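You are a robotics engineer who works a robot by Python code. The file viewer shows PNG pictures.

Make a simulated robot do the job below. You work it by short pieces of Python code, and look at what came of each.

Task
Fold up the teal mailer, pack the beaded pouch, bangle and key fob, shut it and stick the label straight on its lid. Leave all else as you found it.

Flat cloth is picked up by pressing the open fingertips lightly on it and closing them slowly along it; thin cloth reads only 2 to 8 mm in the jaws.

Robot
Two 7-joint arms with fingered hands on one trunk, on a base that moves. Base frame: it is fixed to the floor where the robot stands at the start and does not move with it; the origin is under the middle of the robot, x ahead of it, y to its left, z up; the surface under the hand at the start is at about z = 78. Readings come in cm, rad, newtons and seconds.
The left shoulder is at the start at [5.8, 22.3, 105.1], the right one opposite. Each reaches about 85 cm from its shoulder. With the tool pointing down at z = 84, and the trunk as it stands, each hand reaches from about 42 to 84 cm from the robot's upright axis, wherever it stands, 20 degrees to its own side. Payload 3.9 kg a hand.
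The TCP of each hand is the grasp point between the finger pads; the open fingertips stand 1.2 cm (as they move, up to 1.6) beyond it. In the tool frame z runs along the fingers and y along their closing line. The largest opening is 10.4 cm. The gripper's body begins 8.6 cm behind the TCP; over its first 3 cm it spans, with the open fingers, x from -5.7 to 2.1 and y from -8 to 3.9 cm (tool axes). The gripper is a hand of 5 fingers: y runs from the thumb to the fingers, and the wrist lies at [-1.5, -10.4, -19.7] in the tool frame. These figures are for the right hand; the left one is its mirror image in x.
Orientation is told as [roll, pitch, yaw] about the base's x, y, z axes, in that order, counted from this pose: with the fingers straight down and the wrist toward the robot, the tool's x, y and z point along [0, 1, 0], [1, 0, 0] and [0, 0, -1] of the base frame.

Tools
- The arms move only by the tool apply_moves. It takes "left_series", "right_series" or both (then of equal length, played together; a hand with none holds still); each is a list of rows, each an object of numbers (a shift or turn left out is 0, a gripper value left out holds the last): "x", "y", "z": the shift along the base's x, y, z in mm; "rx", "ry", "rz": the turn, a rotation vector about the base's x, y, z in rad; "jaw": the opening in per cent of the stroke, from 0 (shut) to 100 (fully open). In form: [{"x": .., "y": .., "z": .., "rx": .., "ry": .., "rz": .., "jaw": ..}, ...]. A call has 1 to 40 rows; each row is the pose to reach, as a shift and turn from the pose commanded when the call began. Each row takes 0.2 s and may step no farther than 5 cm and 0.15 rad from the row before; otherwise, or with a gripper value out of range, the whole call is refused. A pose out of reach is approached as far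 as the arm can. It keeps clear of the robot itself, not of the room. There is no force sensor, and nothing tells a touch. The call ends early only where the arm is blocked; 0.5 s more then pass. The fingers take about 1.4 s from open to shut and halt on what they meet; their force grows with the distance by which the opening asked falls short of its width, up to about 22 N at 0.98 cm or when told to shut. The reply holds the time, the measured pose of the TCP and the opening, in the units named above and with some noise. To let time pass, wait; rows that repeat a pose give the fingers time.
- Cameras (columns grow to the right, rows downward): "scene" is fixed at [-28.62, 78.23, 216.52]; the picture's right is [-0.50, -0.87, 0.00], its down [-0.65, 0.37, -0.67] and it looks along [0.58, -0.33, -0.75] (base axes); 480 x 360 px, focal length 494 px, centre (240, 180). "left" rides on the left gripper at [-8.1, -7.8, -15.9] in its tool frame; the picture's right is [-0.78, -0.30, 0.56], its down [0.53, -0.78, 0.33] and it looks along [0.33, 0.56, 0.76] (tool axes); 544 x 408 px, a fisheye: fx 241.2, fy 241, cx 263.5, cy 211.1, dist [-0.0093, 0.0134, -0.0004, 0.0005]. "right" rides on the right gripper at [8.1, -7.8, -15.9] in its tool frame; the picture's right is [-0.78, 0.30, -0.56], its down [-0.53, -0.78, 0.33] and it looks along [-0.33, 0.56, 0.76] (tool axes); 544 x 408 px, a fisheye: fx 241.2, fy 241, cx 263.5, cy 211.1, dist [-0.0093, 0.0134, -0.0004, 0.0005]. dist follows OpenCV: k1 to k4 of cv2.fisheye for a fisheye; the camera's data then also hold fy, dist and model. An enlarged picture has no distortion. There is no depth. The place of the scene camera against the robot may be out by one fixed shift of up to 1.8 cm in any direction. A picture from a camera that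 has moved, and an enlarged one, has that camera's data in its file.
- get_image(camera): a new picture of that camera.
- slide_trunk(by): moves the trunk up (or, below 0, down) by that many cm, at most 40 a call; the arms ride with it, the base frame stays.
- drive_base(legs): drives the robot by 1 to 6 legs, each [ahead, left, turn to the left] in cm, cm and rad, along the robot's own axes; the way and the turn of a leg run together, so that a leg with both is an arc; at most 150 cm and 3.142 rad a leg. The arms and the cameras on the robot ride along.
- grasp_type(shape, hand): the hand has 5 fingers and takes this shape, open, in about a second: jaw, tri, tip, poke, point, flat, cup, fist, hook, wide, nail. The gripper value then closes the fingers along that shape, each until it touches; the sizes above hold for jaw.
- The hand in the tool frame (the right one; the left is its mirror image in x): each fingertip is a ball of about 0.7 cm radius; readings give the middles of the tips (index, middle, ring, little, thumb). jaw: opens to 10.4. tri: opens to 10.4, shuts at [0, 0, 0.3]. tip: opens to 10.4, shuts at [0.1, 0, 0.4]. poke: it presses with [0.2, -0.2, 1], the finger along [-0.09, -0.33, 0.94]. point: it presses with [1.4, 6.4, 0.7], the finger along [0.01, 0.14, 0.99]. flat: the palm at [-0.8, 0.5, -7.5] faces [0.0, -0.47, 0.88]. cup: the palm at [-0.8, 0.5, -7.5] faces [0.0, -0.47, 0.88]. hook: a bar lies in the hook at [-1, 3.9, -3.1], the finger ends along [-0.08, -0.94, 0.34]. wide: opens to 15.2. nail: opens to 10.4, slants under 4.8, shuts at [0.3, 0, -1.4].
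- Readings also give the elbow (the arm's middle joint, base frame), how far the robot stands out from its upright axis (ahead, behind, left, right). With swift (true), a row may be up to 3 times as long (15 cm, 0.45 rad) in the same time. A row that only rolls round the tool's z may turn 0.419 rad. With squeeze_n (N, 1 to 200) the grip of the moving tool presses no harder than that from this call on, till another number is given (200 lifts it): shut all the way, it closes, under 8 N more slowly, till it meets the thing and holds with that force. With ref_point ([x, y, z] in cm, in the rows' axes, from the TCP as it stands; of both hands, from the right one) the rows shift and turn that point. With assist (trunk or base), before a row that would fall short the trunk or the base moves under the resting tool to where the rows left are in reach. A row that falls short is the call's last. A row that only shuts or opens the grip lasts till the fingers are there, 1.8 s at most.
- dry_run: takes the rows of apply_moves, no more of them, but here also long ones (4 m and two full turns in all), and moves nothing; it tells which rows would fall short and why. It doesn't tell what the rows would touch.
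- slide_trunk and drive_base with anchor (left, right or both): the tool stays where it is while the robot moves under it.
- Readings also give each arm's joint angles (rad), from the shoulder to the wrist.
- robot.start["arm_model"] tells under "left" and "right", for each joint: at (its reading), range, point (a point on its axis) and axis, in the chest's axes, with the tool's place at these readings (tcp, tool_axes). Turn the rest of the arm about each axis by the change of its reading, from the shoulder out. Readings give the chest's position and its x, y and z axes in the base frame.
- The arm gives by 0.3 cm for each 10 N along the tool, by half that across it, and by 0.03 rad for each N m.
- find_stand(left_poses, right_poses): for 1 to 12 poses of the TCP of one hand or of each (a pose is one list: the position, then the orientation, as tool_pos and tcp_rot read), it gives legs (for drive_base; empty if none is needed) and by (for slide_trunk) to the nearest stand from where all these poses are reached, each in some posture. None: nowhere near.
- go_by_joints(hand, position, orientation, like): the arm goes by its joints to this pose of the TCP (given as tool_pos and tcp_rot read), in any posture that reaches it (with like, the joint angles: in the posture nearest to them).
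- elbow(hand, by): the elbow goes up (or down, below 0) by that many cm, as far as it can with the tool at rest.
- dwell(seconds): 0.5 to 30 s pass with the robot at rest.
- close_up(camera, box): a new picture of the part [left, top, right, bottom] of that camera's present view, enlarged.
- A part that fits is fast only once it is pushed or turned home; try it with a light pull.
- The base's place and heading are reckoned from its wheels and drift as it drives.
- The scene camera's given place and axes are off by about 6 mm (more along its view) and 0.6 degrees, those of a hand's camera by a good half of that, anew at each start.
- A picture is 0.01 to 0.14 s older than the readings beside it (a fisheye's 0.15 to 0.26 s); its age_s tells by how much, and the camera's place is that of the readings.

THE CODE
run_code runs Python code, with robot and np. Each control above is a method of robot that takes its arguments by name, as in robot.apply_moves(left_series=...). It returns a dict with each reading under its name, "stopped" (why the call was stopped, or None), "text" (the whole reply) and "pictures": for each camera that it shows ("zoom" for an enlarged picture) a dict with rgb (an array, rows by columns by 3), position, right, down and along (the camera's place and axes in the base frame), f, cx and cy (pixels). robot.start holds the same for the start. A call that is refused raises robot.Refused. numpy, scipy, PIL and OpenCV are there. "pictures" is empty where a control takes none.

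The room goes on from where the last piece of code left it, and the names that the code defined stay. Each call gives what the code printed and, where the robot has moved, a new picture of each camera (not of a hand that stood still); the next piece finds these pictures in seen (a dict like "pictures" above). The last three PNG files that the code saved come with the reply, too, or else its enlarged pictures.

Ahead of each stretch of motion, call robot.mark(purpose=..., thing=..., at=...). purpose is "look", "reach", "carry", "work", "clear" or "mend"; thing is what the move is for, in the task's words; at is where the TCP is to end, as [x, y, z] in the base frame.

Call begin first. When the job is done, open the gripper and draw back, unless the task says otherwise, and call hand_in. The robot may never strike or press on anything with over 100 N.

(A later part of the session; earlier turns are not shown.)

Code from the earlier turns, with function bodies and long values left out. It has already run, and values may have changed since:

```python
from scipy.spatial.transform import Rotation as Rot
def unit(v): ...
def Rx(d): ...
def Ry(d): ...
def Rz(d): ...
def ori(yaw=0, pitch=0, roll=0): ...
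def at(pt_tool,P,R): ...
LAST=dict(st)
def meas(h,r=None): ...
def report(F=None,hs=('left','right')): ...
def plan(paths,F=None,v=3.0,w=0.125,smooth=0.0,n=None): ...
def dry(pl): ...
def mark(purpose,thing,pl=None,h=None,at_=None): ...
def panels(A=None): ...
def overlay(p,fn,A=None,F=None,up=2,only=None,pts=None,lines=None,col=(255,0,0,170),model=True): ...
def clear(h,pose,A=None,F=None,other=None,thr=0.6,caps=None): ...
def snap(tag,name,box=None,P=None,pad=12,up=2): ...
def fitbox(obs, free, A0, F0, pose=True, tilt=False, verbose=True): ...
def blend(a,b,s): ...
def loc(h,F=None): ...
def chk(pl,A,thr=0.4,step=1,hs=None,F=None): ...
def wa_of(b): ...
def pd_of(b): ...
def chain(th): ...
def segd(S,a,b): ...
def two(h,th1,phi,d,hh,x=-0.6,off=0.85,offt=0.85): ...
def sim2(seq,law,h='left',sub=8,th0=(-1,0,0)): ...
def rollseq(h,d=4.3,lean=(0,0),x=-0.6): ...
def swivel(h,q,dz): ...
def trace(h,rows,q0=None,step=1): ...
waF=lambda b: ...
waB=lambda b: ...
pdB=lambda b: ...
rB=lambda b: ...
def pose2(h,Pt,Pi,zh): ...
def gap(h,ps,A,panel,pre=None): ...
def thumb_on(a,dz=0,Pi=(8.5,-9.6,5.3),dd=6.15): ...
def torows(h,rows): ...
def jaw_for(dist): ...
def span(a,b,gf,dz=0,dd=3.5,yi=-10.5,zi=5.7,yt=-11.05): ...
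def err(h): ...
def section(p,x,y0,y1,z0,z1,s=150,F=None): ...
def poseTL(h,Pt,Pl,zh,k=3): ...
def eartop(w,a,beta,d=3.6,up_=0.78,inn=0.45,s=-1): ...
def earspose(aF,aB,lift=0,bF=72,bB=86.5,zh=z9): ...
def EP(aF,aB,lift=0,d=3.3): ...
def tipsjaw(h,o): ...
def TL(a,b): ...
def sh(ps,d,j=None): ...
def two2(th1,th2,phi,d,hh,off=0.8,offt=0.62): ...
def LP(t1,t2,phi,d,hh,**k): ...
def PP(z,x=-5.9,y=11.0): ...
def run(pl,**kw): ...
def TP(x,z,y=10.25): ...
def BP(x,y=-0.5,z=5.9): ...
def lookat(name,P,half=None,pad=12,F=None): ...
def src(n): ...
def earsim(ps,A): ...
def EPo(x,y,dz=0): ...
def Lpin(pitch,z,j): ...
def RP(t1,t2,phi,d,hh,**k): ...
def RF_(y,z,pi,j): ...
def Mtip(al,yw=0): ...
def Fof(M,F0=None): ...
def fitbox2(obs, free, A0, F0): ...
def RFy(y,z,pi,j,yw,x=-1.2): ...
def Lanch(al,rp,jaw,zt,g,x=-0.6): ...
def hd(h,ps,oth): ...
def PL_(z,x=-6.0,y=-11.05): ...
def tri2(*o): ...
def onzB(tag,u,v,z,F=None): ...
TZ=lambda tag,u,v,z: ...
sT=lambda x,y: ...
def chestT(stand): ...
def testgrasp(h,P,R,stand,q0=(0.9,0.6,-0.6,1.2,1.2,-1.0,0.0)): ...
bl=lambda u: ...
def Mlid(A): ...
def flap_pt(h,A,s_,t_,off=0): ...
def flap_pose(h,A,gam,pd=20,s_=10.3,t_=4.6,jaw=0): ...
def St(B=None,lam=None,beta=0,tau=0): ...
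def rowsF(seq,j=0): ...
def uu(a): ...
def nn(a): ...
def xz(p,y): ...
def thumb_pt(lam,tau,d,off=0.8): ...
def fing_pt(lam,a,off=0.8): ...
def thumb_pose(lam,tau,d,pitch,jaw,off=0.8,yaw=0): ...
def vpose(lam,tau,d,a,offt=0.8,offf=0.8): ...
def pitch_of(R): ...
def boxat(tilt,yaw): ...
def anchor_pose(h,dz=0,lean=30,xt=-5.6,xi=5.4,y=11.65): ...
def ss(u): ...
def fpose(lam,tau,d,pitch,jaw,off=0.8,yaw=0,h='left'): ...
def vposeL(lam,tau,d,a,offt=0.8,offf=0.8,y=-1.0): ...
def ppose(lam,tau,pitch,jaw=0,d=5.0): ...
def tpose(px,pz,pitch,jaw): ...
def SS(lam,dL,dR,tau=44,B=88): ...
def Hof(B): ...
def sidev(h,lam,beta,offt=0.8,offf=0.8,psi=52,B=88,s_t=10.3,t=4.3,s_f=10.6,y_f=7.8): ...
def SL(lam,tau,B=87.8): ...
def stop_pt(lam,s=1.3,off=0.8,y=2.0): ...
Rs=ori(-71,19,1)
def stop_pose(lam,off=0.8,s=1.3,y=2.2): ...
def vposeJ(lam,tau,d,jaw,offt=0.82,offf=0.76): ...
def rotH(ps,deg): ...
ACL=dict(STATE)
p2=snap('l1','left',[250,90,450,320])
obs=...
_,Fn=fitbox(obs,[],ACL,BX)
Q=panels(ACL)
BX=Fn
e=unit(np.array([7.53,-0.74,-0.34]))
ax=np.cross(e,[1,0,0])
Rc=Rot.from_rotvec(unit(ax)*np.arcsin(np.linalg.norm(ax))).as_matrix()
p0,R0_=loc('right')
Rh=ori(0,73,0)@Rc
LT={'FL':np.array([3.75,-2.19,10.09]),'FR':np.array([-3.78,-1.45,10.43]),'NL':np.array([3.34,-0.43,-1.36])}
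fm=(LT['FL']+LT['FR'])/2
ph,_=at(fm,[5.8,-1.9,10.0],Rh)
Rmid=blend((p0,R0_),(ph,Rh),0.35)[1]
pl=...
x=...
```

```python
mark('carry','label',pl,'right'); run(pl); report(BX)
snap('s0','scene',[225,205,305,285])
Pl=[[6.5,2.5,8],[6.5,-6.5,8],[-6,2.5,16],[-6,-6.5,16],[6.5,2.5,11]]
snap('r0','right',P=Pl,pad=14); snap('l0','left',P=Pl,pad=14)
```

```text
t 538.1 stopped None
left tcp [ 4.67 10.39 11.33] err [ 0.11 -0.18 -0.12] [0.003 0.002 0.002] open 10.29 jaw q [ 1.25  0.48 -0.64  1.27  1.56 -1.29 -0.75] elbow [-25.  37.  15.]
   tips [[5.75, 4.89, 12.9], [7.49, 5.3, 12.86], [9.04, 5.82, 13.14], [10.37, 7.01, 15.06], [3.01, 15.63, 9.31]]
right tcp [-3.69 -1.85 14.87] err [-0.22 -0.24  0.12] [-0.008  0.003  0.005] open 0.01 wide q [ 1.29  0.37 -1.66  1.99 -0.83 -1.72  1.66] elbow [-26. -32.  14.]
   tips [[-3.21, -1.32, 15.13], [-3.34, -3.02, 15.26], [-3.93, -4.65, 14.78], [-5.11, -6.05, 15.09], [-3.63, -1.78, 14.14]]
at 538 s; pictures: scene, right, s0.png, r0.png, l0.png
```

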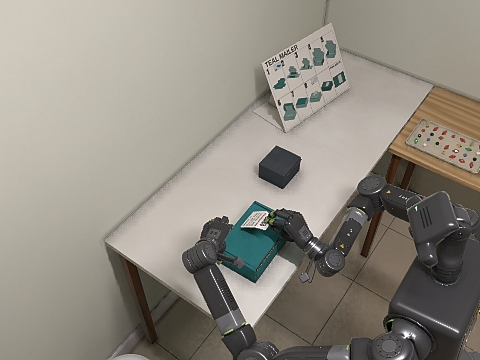

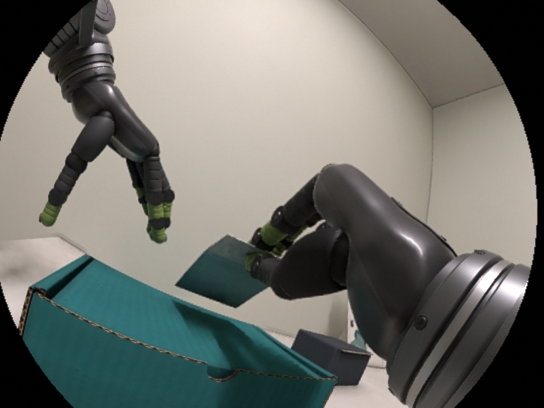

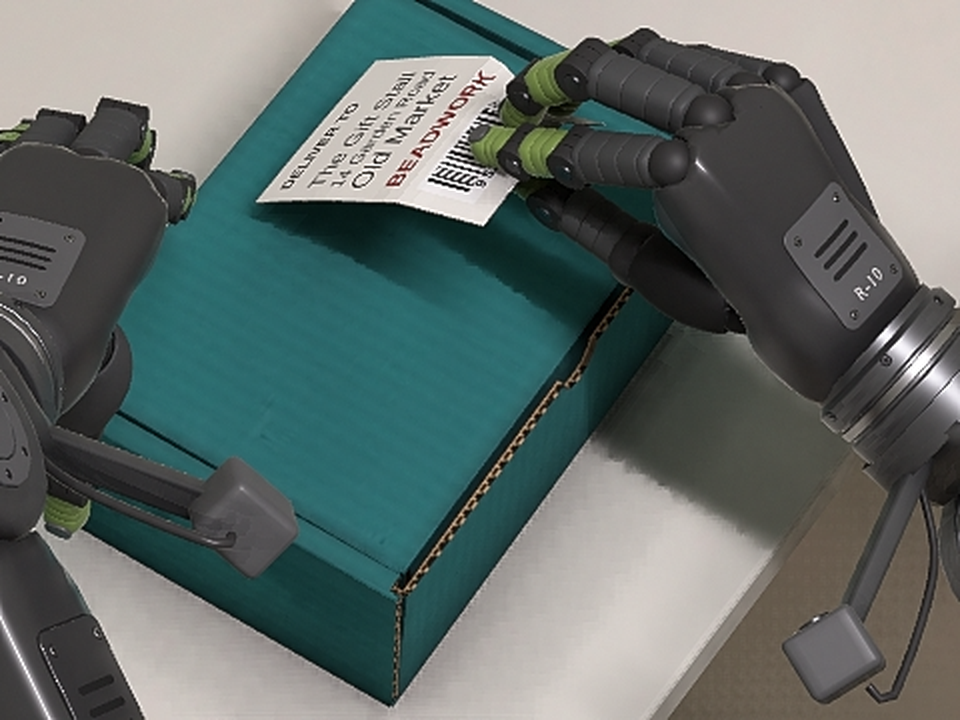

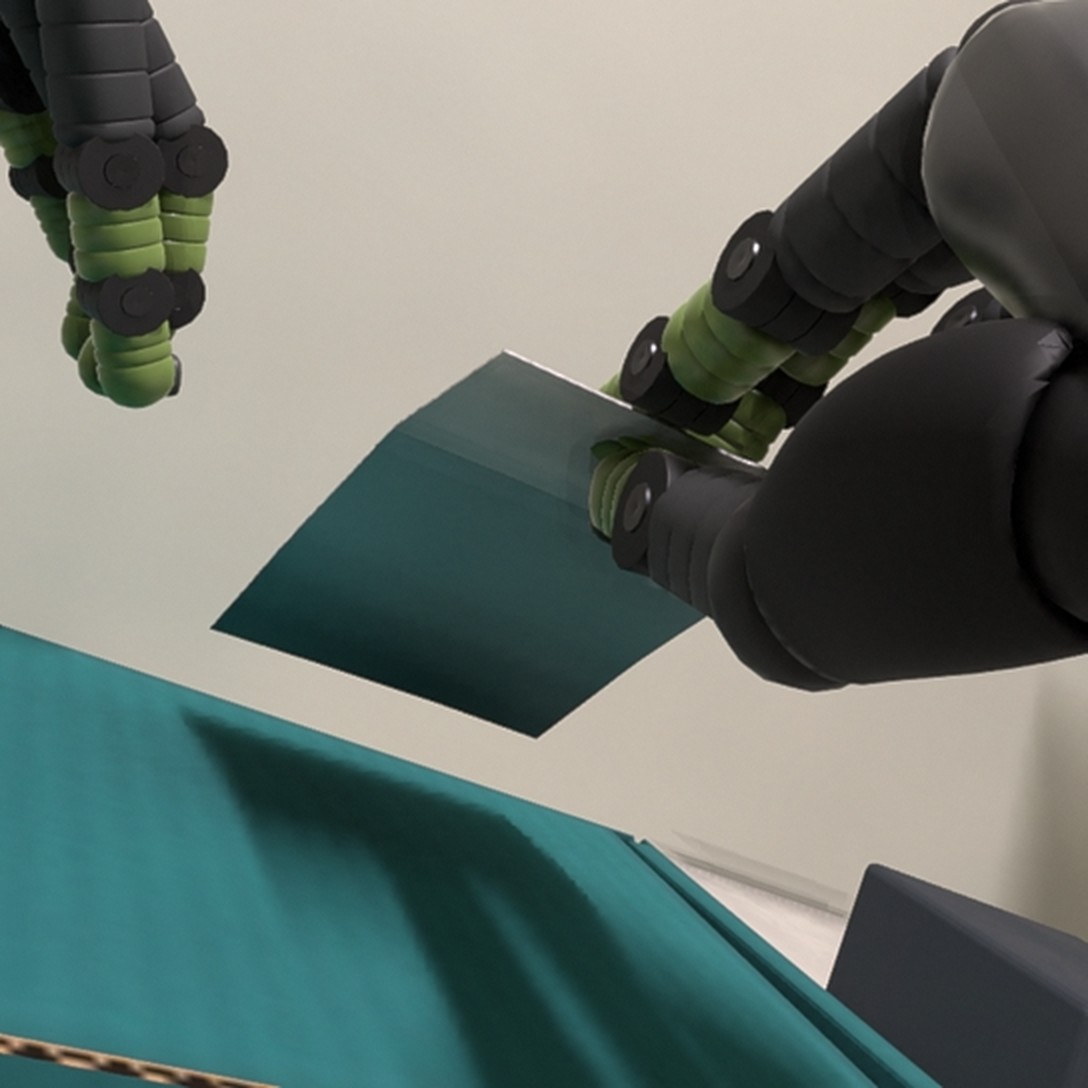

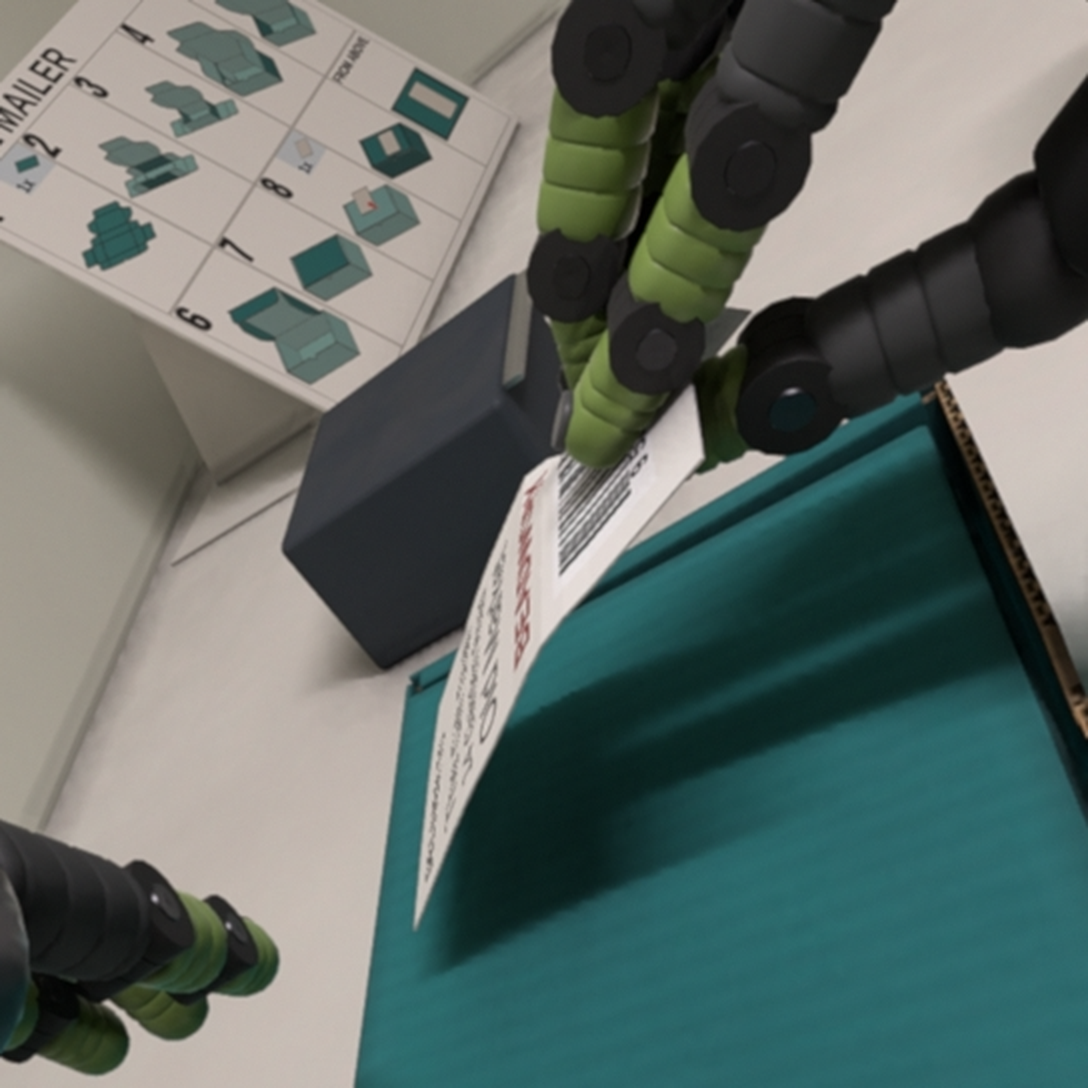

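```python
O={'FL':[('s0',257,202),('r0',211,628),('l0',415,930)],'FR':[('s0',377,60),('r0',537,738),('l0',431,755)],'NL':[('s0',483,226),('r0',504,350),('l0',703,460)],
   'kL':[('s0',400,204),('r0',398,425),('l0',548,643)]}
pm,Rm=meas('right'); X={}
for k,o in O.items():
    x,e=tri2(*o); X[k]=x; print(k,BX.l(x).round(2),e,'tool',(Rm.T@(x-pm)).round(2))
    x,e=tri2(*o[:2]); print('   s+r',BX.l(x).round(2),e)
print(np.linalg.norm(X['FL']-X['FR']),np.linalg.norm(X['FL']-X['NL']),np.linalg.norm(X['kL']-X['NL']))
snap('s2','scene',[240,205,276,233]); snap('r2','right',[165,225,275,315]); snap('l2','left',P=[[5.8,2,9],[5.8,-6,9],[-5,2,15],[-5,-6,15]],pad=4)
```

```text
FL [4.81 1.43 8.84] [0.12 0.1  0.09] tool [ 3.39 -3.55  9.76]
   s+r [4.88 1.42 8.84] [0.09 0.09]
FR [ 5.13 -6.23  8.56] [0.28 0.53 0.71] tool [-4.23 -3.04 10.48]
   s+r [ 4.71 -6.22  9.03] [0.09 0.09]
NL [-4.71  1.81 15.02] [0.11 0.04 0.1 ] tool [ 3.58 -0.48 -1.17]
   s+r [-4.61  1.78 15.03] [0.05 0.05]
kL [-1.31  1.69 13.6 ] [0.1  0.08 0.09] tool [ 3.59 -0.83  2.49]
   s+r [-1.24  1.68 13.63] [0.07 0.07]
7.671880841892491 11.353571513469202 3.678644153225785
at 538 s; pictures: s2.png, r2.png, l2.png
```

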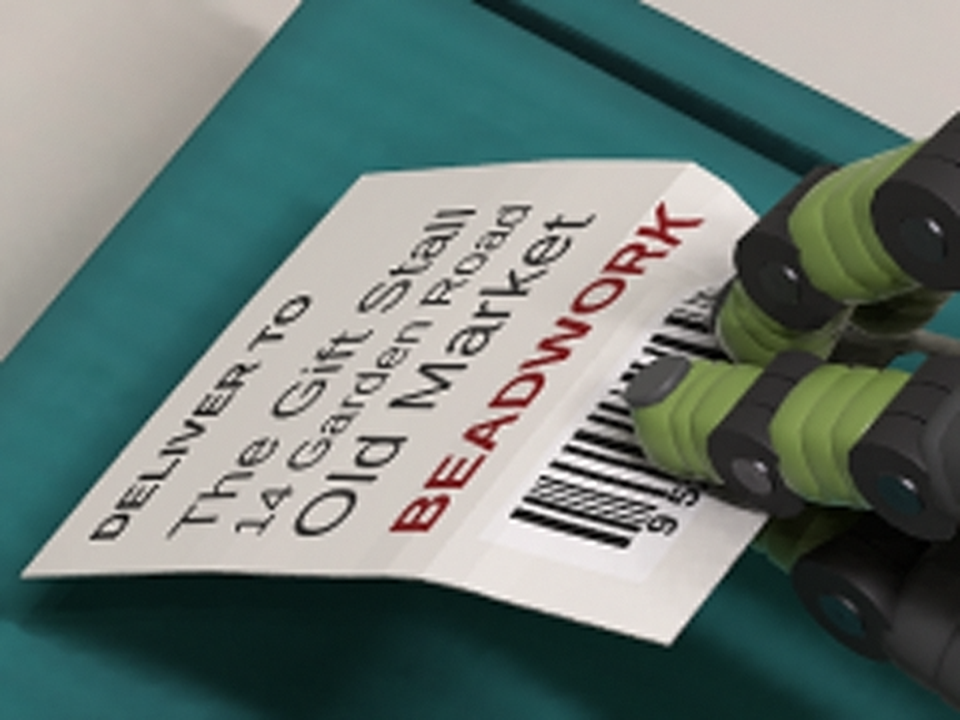

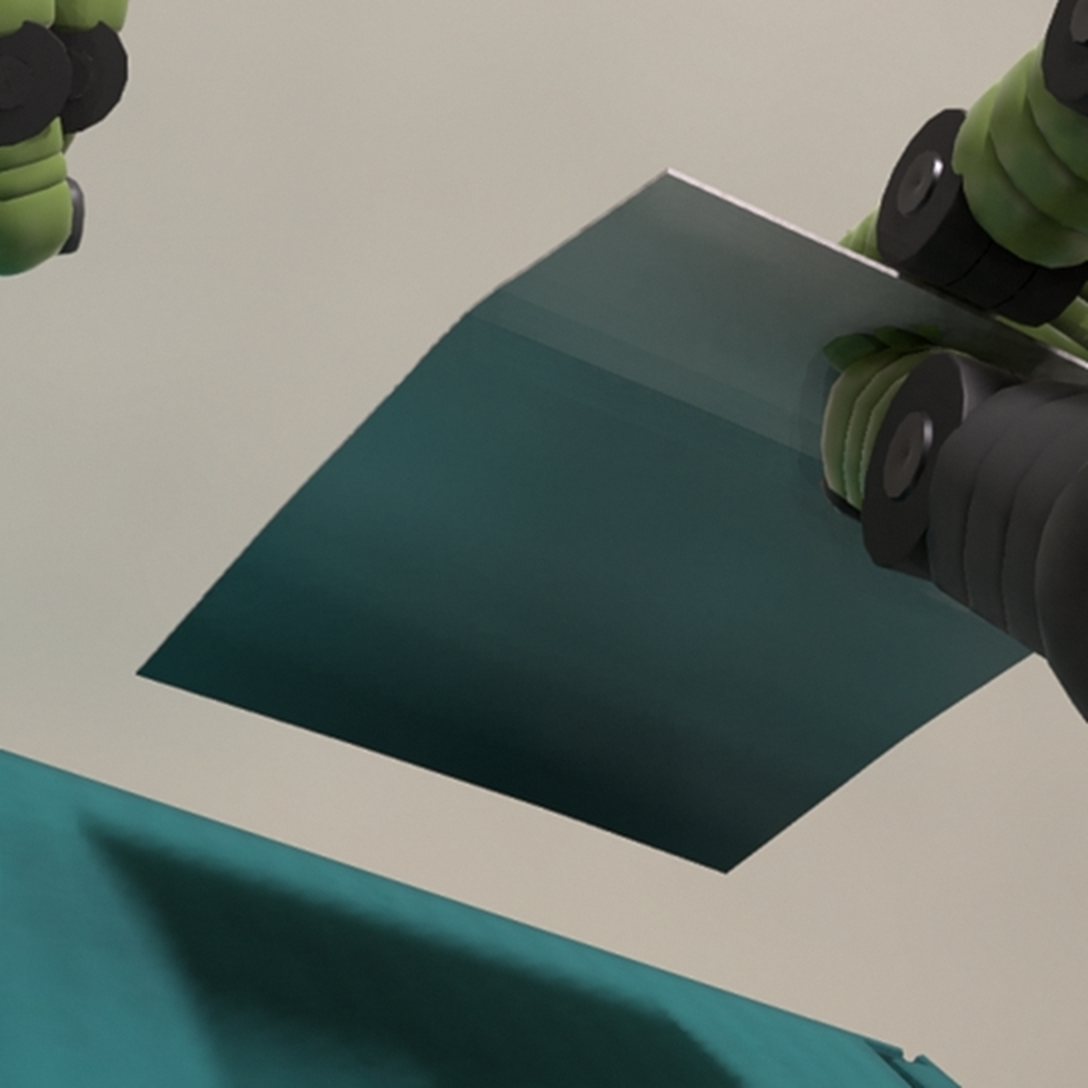

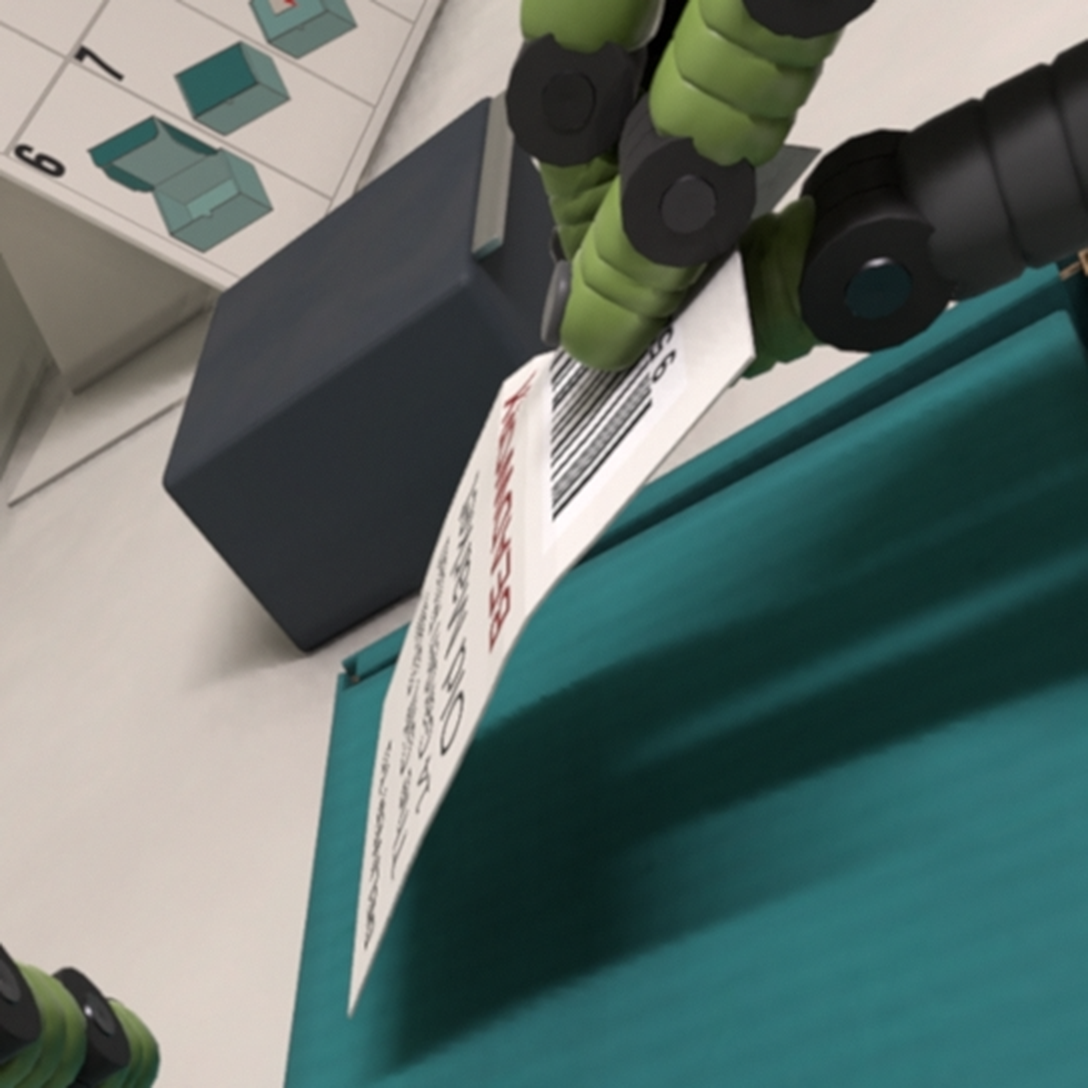

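```python
O={'FL':[('s2',21,577),('r2',136,673),('l2',350,1016)],'FR':[('s2',363,175),('r2',726,873),('l2',385,703)],'NL':[('s2',668,645),('r2',668,169),('l2',755,357)],
   'kL':[('s2',418,578),('r2',482,300),('l2',533,612)],'kR':[('s2',691,162),('l2',505,381)]}
pm,Rm=meas('right'); X={}
for k,o in O.items():
    x,e=tri2(*o); X[k]=BX.l(x); print(k,BX.l(x).round(2),e,'tool',(Rm.T@(x-pm)).round(2))
    x,e=tri2(*o[:2]); print('   first two',BX.l(x).round(2),e)
print(tipsjaw('left',10.4)); print(tipsjaw('left',0)); print(np.array(LAST['right_fingertips']))
print(loc('left')[0], Rs.round(2))
```

```text
FL [4.81 1.44 8.84] [0.13 0.09 0.1 ] tool [ 3.4  -3.55  9.76]
   first two [4.9  1.43 8.84] [0.09 0.09]
FR [ 4.63 -6.16  9.02] [0.15 0.09 0.09] tool [-4.16 -2.75  9.85]
   first two [ 4.71 -6.18  9.01] [0.11 0.11]
NL [-4.71  1.82 15.03] [0.13 0.04 0.11] tool [ 3.59 -0.47 -1.18]
   first two [-4.6   1.79 15.04] [0.05 0.05]
kL [-1.24  1.7  13.66] [0.19 0.13 0.15] tool [ 3.6  -0.75  2.55]
   first two [-1.1   1.67 13.68] [0.13 0.13]
kR [-0.34 -5.8  13.08] [0.12 0.12] tool [-3.84 -0.38  3.89]
   first two [-0.34 -5.8  13.08] [0.12 0.12]
[[-0.6   5.9   0.3 ]
 [ 1.1   5.9   0.4 ]
 [ 2.8   6.    0.  ]
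 [ 4.3   5.7  -1.9 ]
 [-0.   -5.95  0.2 ]]
[[-0.6  0.7  0.4]
 [ 1.1  0.7  0.4]
 [ 2.7  0.8  0. ]
 [ 4.2  1.  -1.2]
 [-0.  -0.8  0.3]]
[[ 0.57  0.34  0.36]
 [-1.12  0.58  0.27]
 [-2.81  0.09 -0.08]
 [-4.26  0.17 -1.24]
 [ 0.02 -0.68  0.27]]
[ 4.564 10.568 11.454] [[ 0.95  0.29  0.11]
 [ 0.31 -0.9  -0.31]
 [ 0.01  0.33 -0.95]]
at 538 s; pictures: none, as the robot has not moved
```

```python
pc,Rc_=loc('right'); fm=np.array([4.76,-2.36,8.93]); fmT=Rc_.T@(fm-pc)
R1=Rz(1.35)@Rx(1.35)@Rc_
FAR=np.array([5.95,-1.9,7.4])
ptd,_=at(fmT,FAR,R1); print('touchdown',ptd.round(2),(FAR-ptd).round(2))
err=BX.l(meas('right')[0])-pc
def lay(h,dp):   # pinch h above the far edge, hand pitched down by dp
    R=Ry(dp)@R1; L=10.3+0.08*min(1,(5.87-h)/1.5)-0.12*max(0,(4.0-h)/1.5)
    return (np.array([FAR[0]-np.sqrt(L*L-h*h)-err[0],ptd[1],FAR[2]+h-err[2]]),R,0)
for h in (5.87,5,4,3.2,2.5): print(h,lay(h,0)[0].round(2))
Rp=ori(-71,-3,0); tj=tipsjaw('left',10.4)
# tilt so that index and middle tips meet the sloping lid together
d=Rp@(tj[1]-tj[0]); a=np.degrees(np.arcsin(d[2]/np.linalg.norm(d)))-1.0; Rp=Rot.from_rotvec(Rz(19)@np.array([0,1,0])*np.radians(a)).as_matrix()@Rp
PIN=np.array([3.2,-2.2,8.05])
pp,_=at(tj[0],PIN,Rp); print('left tips at pin',(pp+tj@Rp.T).round(2))
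pl0,Rl0=loc('left')
Rm_=blend((pl0,Rl0),(pp,Rp),0.6)[1]
pl=plan({'right':[(ptd+[0,0,0.5],R1,0,0.7),(ptd,R1,0,0.4),lay(5,1)+(0.6,),lay(4,3)+(0.6,),lay(3.2,4.5)+(0.6,),lay(2.5,6)+(0.5,)],
         'left':[at(tj[0],[4.6,1.8,12.4],Rm_)+(100,0.8),at(tj[0],PIN+[0.2,0.5,2.8],Rp)+(100,1.0),at(tj[0],PIN+[0,0,1.6],Rp)+(100,0.6)]},BX,smooth=0.6)
print(len(pl['left'])); chk(pl,ACL)
for a,b in zip(pl['right'],pl['left']): print(BX.l(a[0]).round(2),BX.l(b[0]+tj[[0,4]]@b[1].T).round(1).tolist())
trace('left',pl['left'],step=6); trace('right',pl['right'],step=6); print(dry(pl)['text'][:200])
```

```text
touchdown [-2.29 -1.47 13.24] [ 8.24 -0.43 -5.84]
5.87 [-2.29 -1.47 13.15]
5 [-2.89 -1.47 12.28]
4 [-3.41 -1.47 11.28]
3.2 [-3.64 -1.47 10.48]
2.5 [-3.78 -1.47  9.78]
left tips at pin [[ 3.2  -2.2   8.05]
 [ 4.81 -1.64  8.08]
 [ 6.42 -1.21  8.6 ]
 [ 7.63 -0.58 10.62]
 [-0.14  9.16  8.81]]
12
11 right ['F:t1 0.3']
[-3.2  -1.57 14.53] [[5.6, 4.6, 13.0], [2.7, 15.6, 9.6]]
[-2.72 -1.52 14.11] [[5.3, 3.8, 12.9], [2.4, 15.0, 10.0]]
[-2.36 -1.48 13.71] [[5.1, 3.1, 12.7], [2.1, 14.4, 10.5]]
[-2.31 -1.47 13.33] [[4.8, 2.4, 12.5], [1.7, 13.8, 10.9]]
[-2.5  -1.47 12.9 ] [[4.6, 1.7, 12.3], [1.4, 13.1, 11.3]]
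[-2.79 -1.47 12.44] [[4.3, 0.9, 12.0], [1.1, 12.3, 11.4]]
[-3.05 -1.47 11.96] [[4.0, 0.1, 11.6], [0.8, 11.5, 11.5]]
[-3.3  -1.47 11.48] [[3.7, -0.8, 11.3], [0.4, 10.6, 11.5]]
[-3.5  -1.47 10.97] [[3.5, -1.5, 10.9], [0.1, 9.8, 11.5]]
[-3.63 -1.47 10.46] [[3.3, -1.9, 10.4], [-0.0, 9.5, 11.2]]
[-3.74 -1.47 10.01] [[3.2, -2.1, 9.9], [-0.1, 9.3, 10.7]]
[-3.78 -1.47  9.78] [[3.2, -2.2, 9.6], [-0.1, 9.2, 10.4]]
0 0.0 [ 1.27  0.48 -0.66  1.28  1.55 -1.3  -0.73] el [-25.  37.  15.] wr [ 1. 26. 27.] 53.0
6 0.0 [ 1.44  0.41 -0.91  1.32  1.39 -1.37 -0.47] el [-22.  34.  20.] wr [-1. 16. 31.] 52.0
11 0.0 [ 1.49  0.37 -1.03  1.32  1.37 -1.35 -0.39] el [-21.  33.  21.] wr [-1. 12. 31.] 52.0
0 0.0 [ 1.23  0.36 -1.61  1.96 -0.87 -1.67  1.65] el [-27. -31.  12.] wr [-25.  -1.  10.] 39.0
6 0.0 [ 0.98  0.35 -1.39  1.92 -1.01 -1.47  1.58] el [-31. -31.   6.] wr [-25.  -1.   8.] 39.0
11 0.0 [ 0.83  0.33 -1.27  1.94 -1.02 -1.38  1.49] el [-34. -30.   3.] wr [-26.  -1.   8.] 39.0
dry 12 every row is in reach
left fingertips at the last pose, as now bent (base frame): [[54.5, 28.2, 87.6], [55.8, 29.3, 87.6], [57.1, 30.4, 88.1], [58.0, 31.5, 90.2], [46.6, 36.7, 88.4]]
right fingertips at the last pose, as now bent (base frame): [[48.1, 26.3, 88.1], [48.9, 24.7, 88.3], [49.0, 23.0, 87.8], [48.7, 21.3, 88.2], [47.9, 25.6, 87.2]]
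every row is in reach
left fingertips at the last pose, as now bent (base frame): [[54.5, 28.2, 87.6], [55.8, 29.3, 87.6], [57.1, 30.4, 88.1], [58.0, 31.5, 90.2], [46.6, 36.7, 88.4]]
right fingertips
at 538 s; pictures: scene
```

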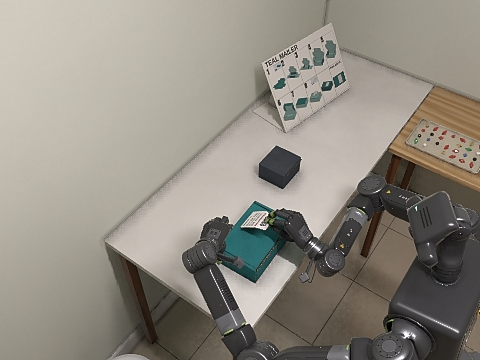

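```python
pl=plan({'right':[(ptd+[0,0,0.5],R1,0,0.6),(ptd,R1,0,0.35),lay(5,1)+(0.5,),lay(4,3)+(0.55,),lay(3.2,4.5)+(0.5,),lay(2.6,6)+(0.45,)],
         'left':[at(tj[0],[4.6,1.8,12.4],Rm_)+(100,0.8),at(tj[0],PIN+[0.2,0.5,2.8],Rp)+(100,1.0),at(tj[0],PIN+[0,0,1.6],Rp)+(100,0.6)]},BX,smooth=0.6)
mark('carry','label',pl,'right'); run(pl); report(BX)
snap('s0','scene',[225,205,305,285])
Pl=[[7.5,2.5,7],[7.5,-6.5,7],[-7.5,2.5,11],[-7.5,-6.5,11],[-7.5,2.5,7]]
snap('r0','right',P=Pl,pad=10); snap('l0','left',P=Pl,pad=14)
```

```text
t 541.9 stopped None
left tcp [ 1.84  3.35 10.31] err [ 0.03 -0.19  0.01] [ 0.     0.002 -0.005] open 10.29 jaw q [ 1.43  0.32 -0.92  1.31  1.28 -1.43 -0.41] elbow [-22.  32.  19.]
   tips [[3.12, -2.28, 9.66], [4.85, -1.82, 9.69], [6.4, -1.39, 10.07], [7.81, -0.94, 12.24], [-0.04, 8.9, 10.48]]
right tcp [-3.86 -1.5  10.09] err [-0.1  -0.03  0.21] [-0.004 -0.002 -0.002] open 0.01 wide q [ 1.22  0.37 -1.67  1.95 -0.79 -1.69  1.72] elbow [-28. -32.  12.]
   tips [[-3.37, -0.98, 10.31], [-3.46, -2.68, 10.41], [-4.07, -4.3, 9.94], [-5.19, -5.73, 10.33], [-3.88, -1.41, 9.36]]
at 542 s; pictures: scene, right, left, s0.png, r0.png, l0.png
```

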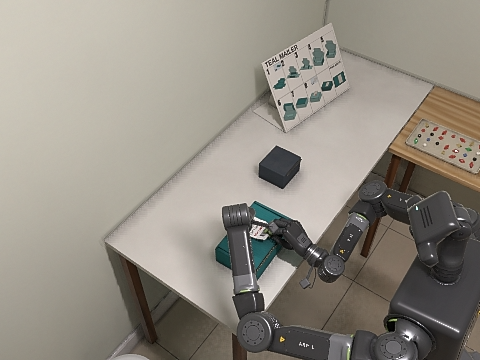

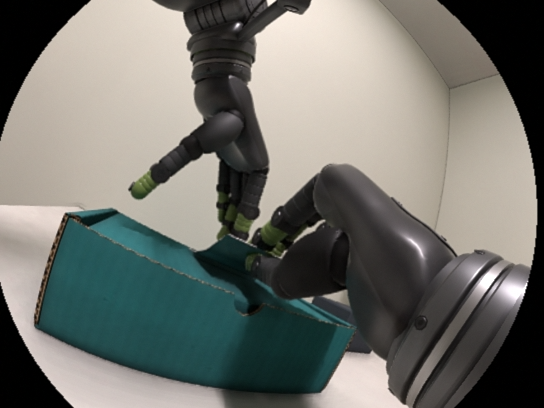

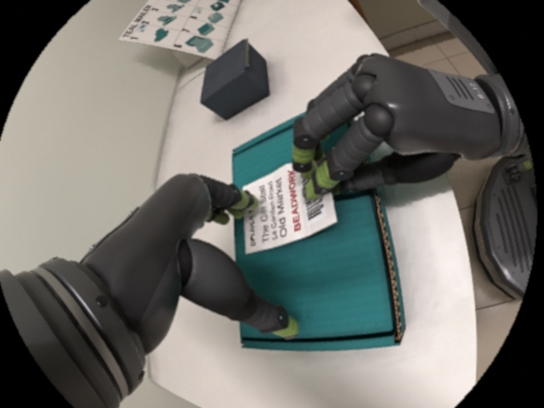

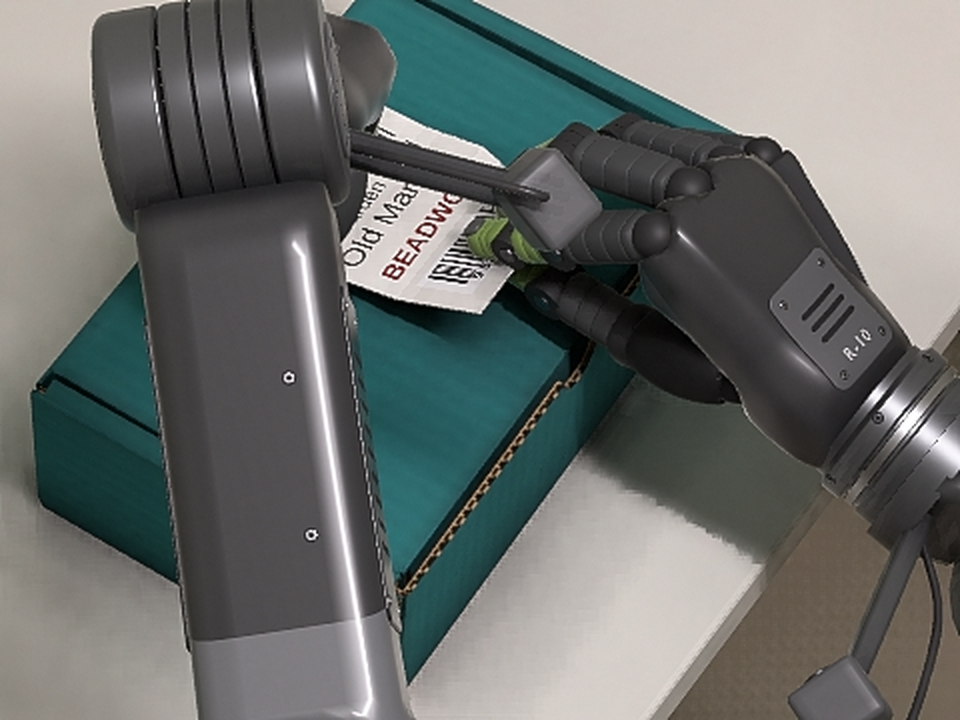

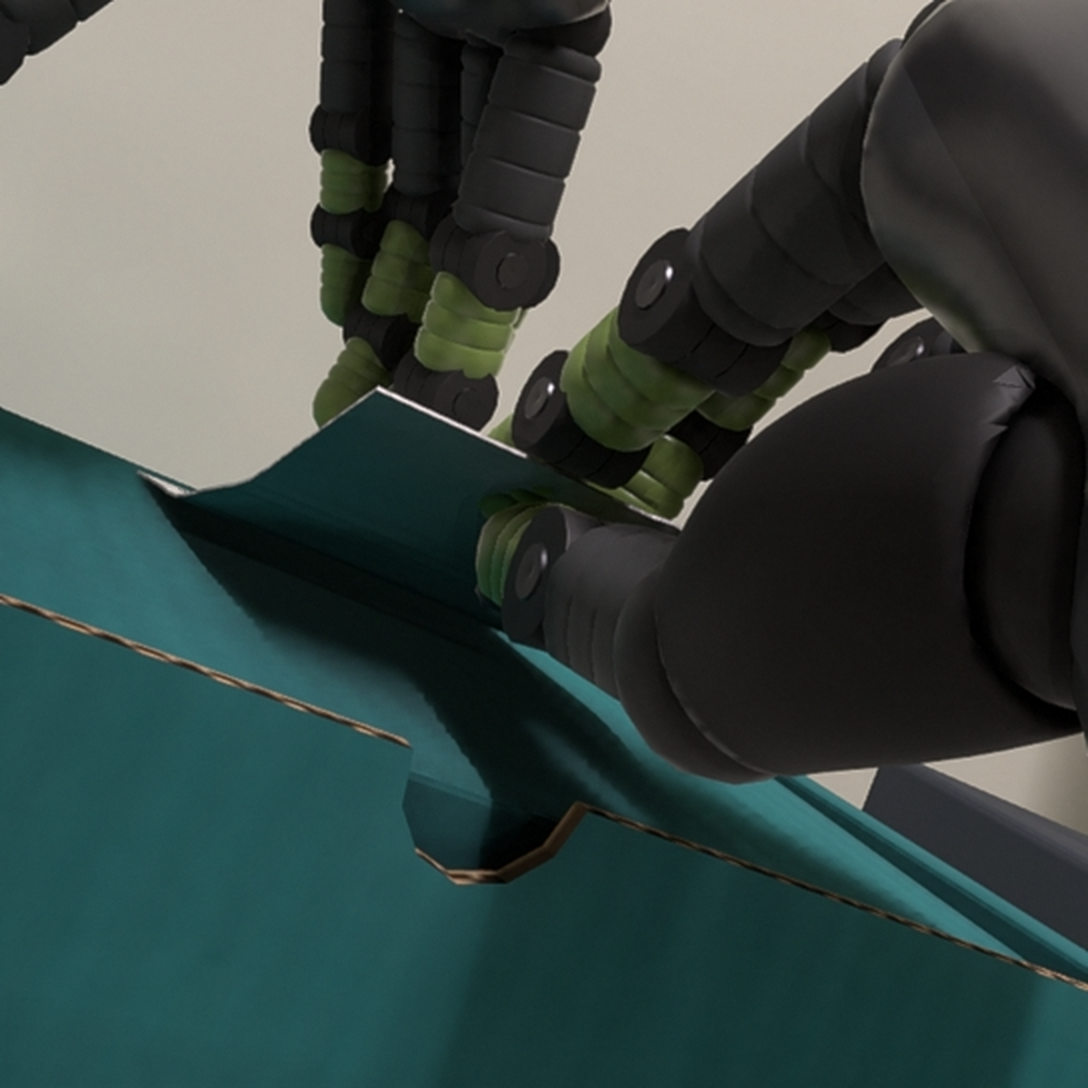

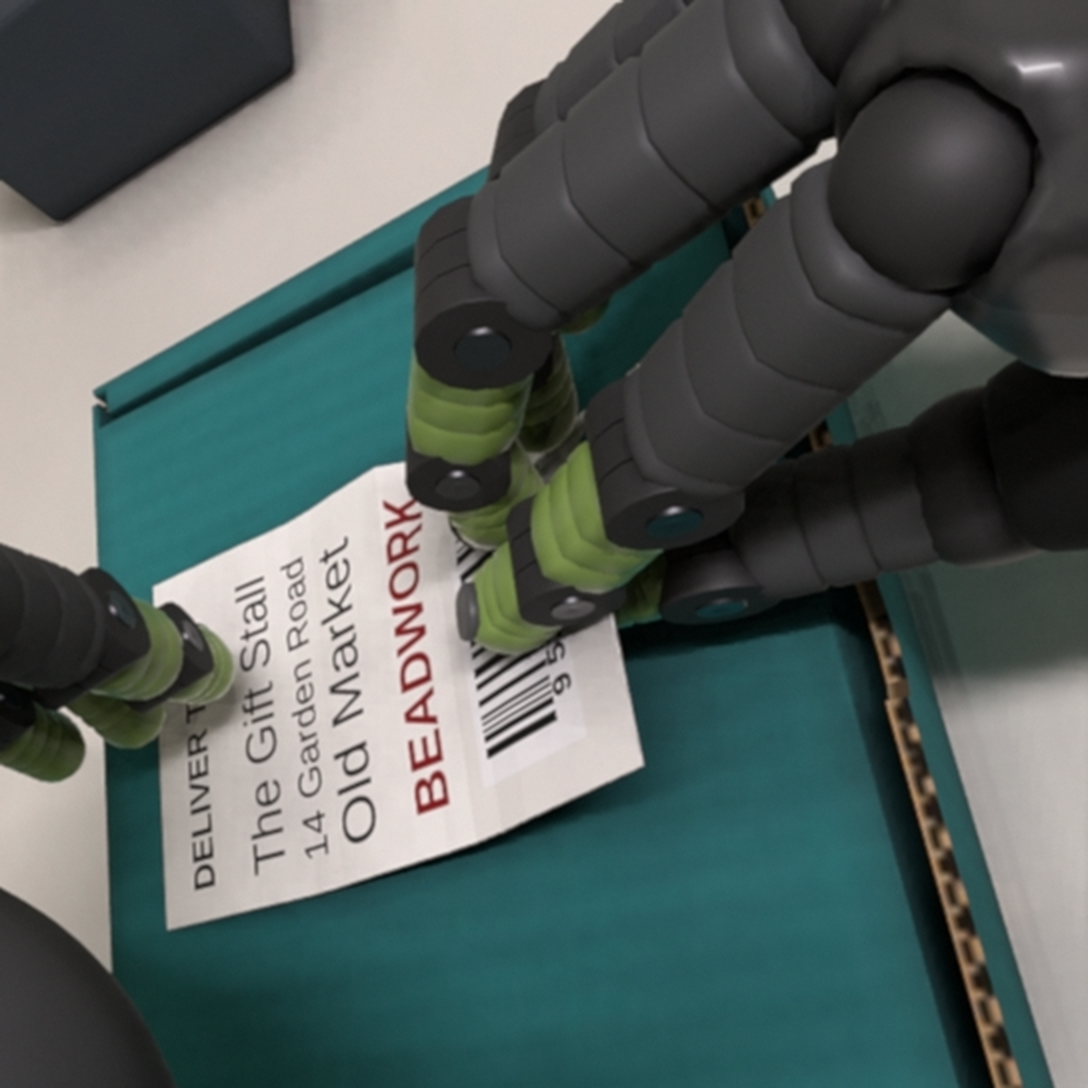

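```python
a,b=onzB('l0',167,930,7.4),onzB('l0',153,586,7.4); c,d=onzB('l0',113,970,7.4),onzB('l0',93,408,7.4)
print(a.round(2),b.round(2),np.linalg.norm(a-b).round(2),'label edge',np.degrees(np.arctan2(-(a-b)[0],(a-b)[1])).round(2))
print(c.round(2),d.round(2),'lid edge',np.degrees(np.arctan2(-(c-d)[0],(c-d)[1])).round(2))
print('left edge',onzB('l0',320,897,7.45).round(2),'right edge',onzB('l0',280,525,7.45).round(2))
x,e=tri2(('l0',644,766),('s0',481,314),('r0',379,387)); print('NL',BX.l(x).round(2),e)
x,e=tri2(('l0',167,930),('r0',137,472)); print('FL',BX.l(x).round(2),e)
x,e=tri2(('l0',153,586),('s0',385,106)); print('FR',BX.l(x).round(2),e)
```

```text
[5.93 1.89 7.4 ] [ 5.87 -5.76  7.4 ] 7.65 label edge -0.46
[7.42 2.44 7.4 ] [  7.51 -11.25   7.4 ] lid edge 0.4
left edge [2.22 1.95 7.45] right edge [ 2.34 -5.86  7.45]
NL [-4.93  2.05 10.44] [0.08 0.1  0.03]
FL [5.94 1.9  7.39] [0.01 0.01]
FR [ 2.31 -2.88 11.6 ] [0.04 0.04]
at 542 s; pictures: none, as the robot has not moved
```

```python
pl=plan({'left':[at(tj[0],PIN+[0,0,0.3],Rp)+(100,0.6),at(tj[0],PIN+[0,0,-0.3],Rp)+(100,0.25)]},BX,smooth=0.4)
mark('work','label',pl,'left'); run(pl); report(BX)
snap('r0','right',P=Pl,pad=10); snap('l0','left',P=Pl,pad=14)
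```

```text
t 543.4 stopped None
left tcp [1.72 3.49 8.64] err [-0.09 -0.05  0.24] [-0.011 -0.006 -0.004] open 10.29 jaw q [ 1.4   0.33 -0.92  1.33  1.26 -1.4  -0.42] elbow [-22.  32.  18.]
   tips [[3.01, -2.15, 8.06], [4.74, -1.69, 8.1], [6.28, -1.25, 8.49], [7.68, -0.77, 10.66], [-0.17, 9.03, 8.74]]
right tcp [-3.87 -1.56 10.07] err [-0.1  -0.08  0.19] [-0.003 -0.001  0.001] open 0.01 wide q [ 1.22  0.37 -1.67  1.95 -0.79 -1.69  1.72] elbow [-28. -32.  11.]
   tips [[-3.37, -1.03, 10.29], [-3.46, -2.74, 10.39], [-4.07, -4.36, 9.92], [-5.19, -5.79, 10.31], [-3.88, -1.46, 9.34]]
at 543 s; pictures: scene, left, r0.png, l0.png
```

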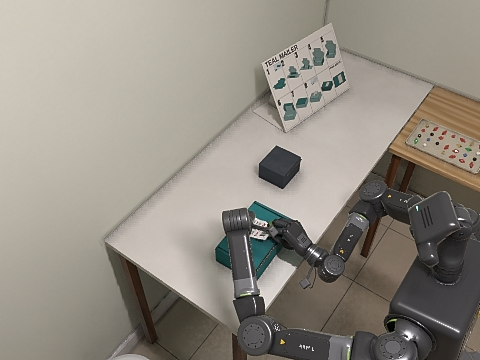

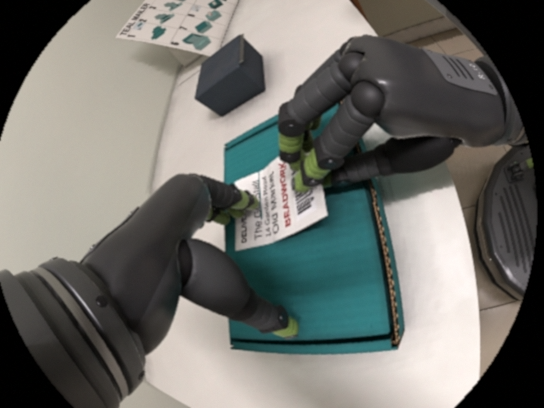

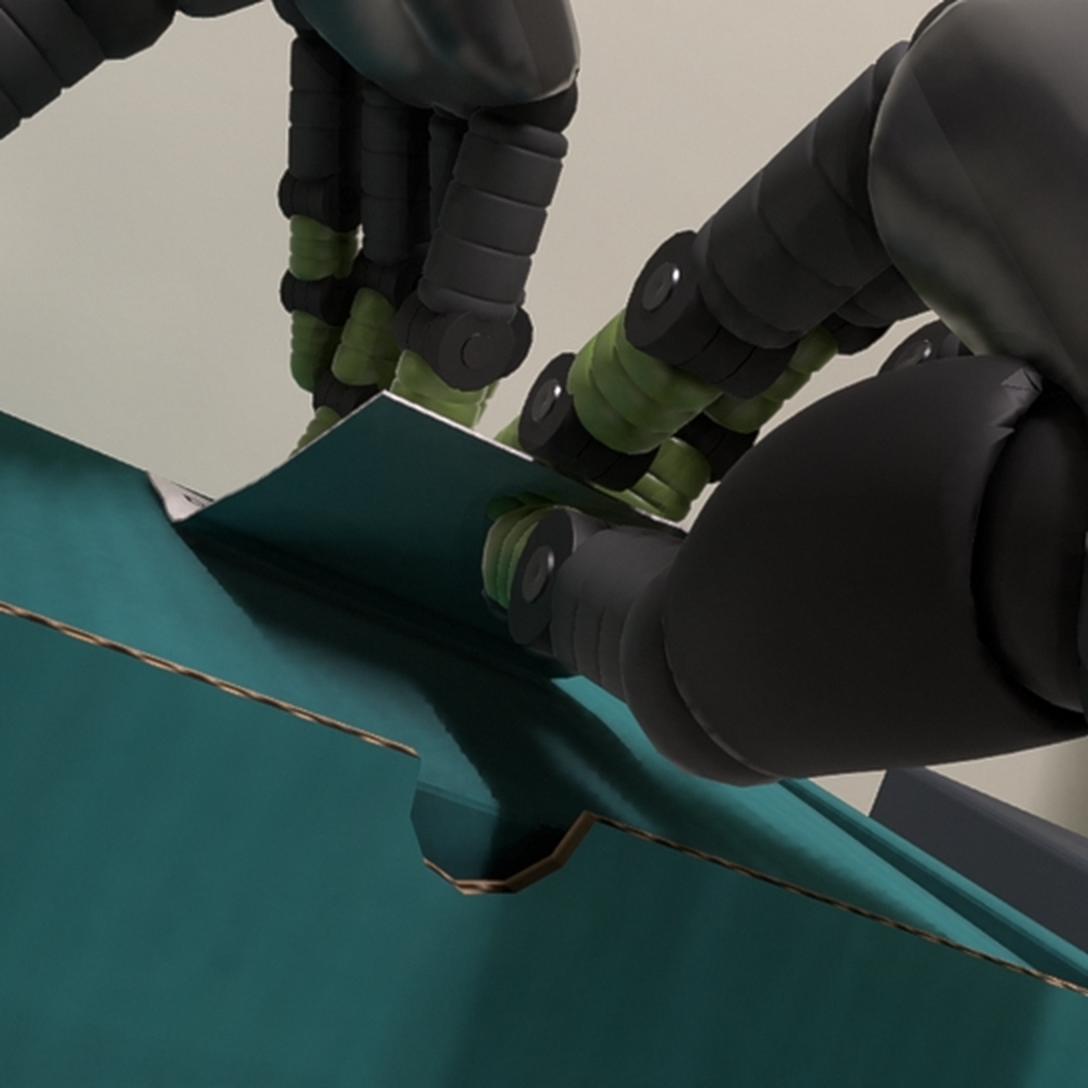

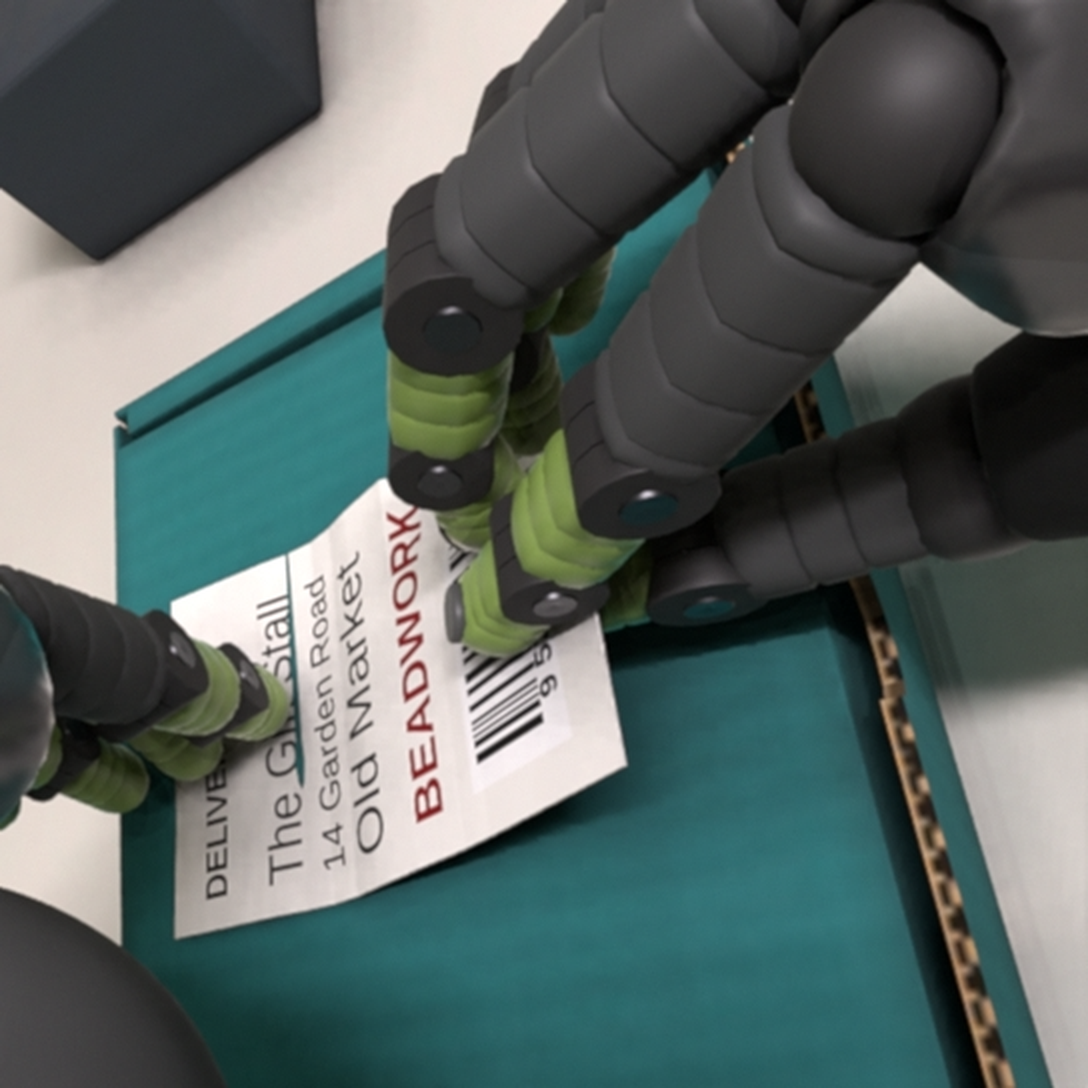

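```python
pr,Rr=loc('right'); print(pr.round(2),pitch_of(Rr))
Re=ori(0,40,0); pe=np.array([-10.5,-0.8,12.0])
wps=[(pr+[0,0,0.12],Rr,6,0.08),(pr+[-0.5,0,0.6],Rr,13,0.5),(pr+[-2.6,0,1.2],Ry(3)@Rr,20,1.0),(pr+[-4.6,0.2,1.6],Ry(10)@Rr,28,1.4),(pe,Re,40,1.6)]
pl=plan({'right':wps},BX,smooth=0.4); print(len(pl['right']))
for x in pl['right']:
    o=x[2]*0.152; th=x[0]+x[1]@np.array([0,-0.75-o/2,0.3]); print(BX.l(x[0]).round(2),round(x[2]),'thumb',BX.l(th).round(2),clear('right',(x[0],x[1],min(100,x[2]*1.46)),ACL,BX,other=(*meas('left'),100),thr=0.5))
trace('right',pl['right'],step=4)
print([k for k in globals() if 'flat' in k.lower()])
```

```text
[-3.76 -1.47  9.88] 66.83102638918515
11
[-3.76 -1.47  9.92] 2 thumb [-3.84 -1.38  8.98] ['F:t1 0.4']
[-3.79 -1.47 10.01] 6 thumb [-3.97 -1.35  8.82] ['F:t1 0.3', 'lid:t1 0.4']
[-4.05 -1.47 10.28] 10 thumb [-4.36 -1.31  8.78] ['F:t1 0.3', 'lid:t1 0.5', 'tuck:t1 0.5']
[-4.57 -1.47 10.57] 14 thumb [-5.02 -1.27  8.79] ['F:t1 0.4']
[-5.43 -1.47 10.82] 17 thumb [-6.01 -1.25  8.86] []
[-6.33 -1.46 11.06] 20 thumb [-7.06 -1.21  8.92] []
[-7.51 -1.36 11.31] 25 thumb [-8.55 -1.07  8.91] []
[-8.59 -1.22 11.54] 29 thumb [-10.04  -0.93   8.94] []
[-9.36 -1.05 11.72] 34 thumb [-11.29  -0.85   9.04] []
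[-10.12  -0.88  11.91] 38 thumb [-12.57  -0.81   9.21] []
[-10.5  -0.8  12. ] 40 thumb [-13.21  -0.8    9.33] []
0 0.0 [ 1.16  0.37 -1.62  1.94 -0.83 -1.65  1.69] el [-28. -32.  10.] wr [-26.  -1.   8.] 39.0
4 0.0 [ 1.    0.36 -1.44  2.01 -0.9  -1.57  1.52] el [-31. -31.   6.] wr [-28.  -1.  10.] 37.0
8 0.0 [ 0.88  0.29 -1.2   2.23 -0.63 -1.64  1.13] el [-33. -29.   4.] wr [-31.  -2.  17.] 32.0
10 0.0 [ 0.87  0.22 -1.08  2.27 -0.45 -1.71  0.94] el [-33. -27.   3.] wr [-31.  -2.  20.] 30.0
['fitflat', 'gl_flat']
at 543 s; pictures: none, as the robot has not moved
```

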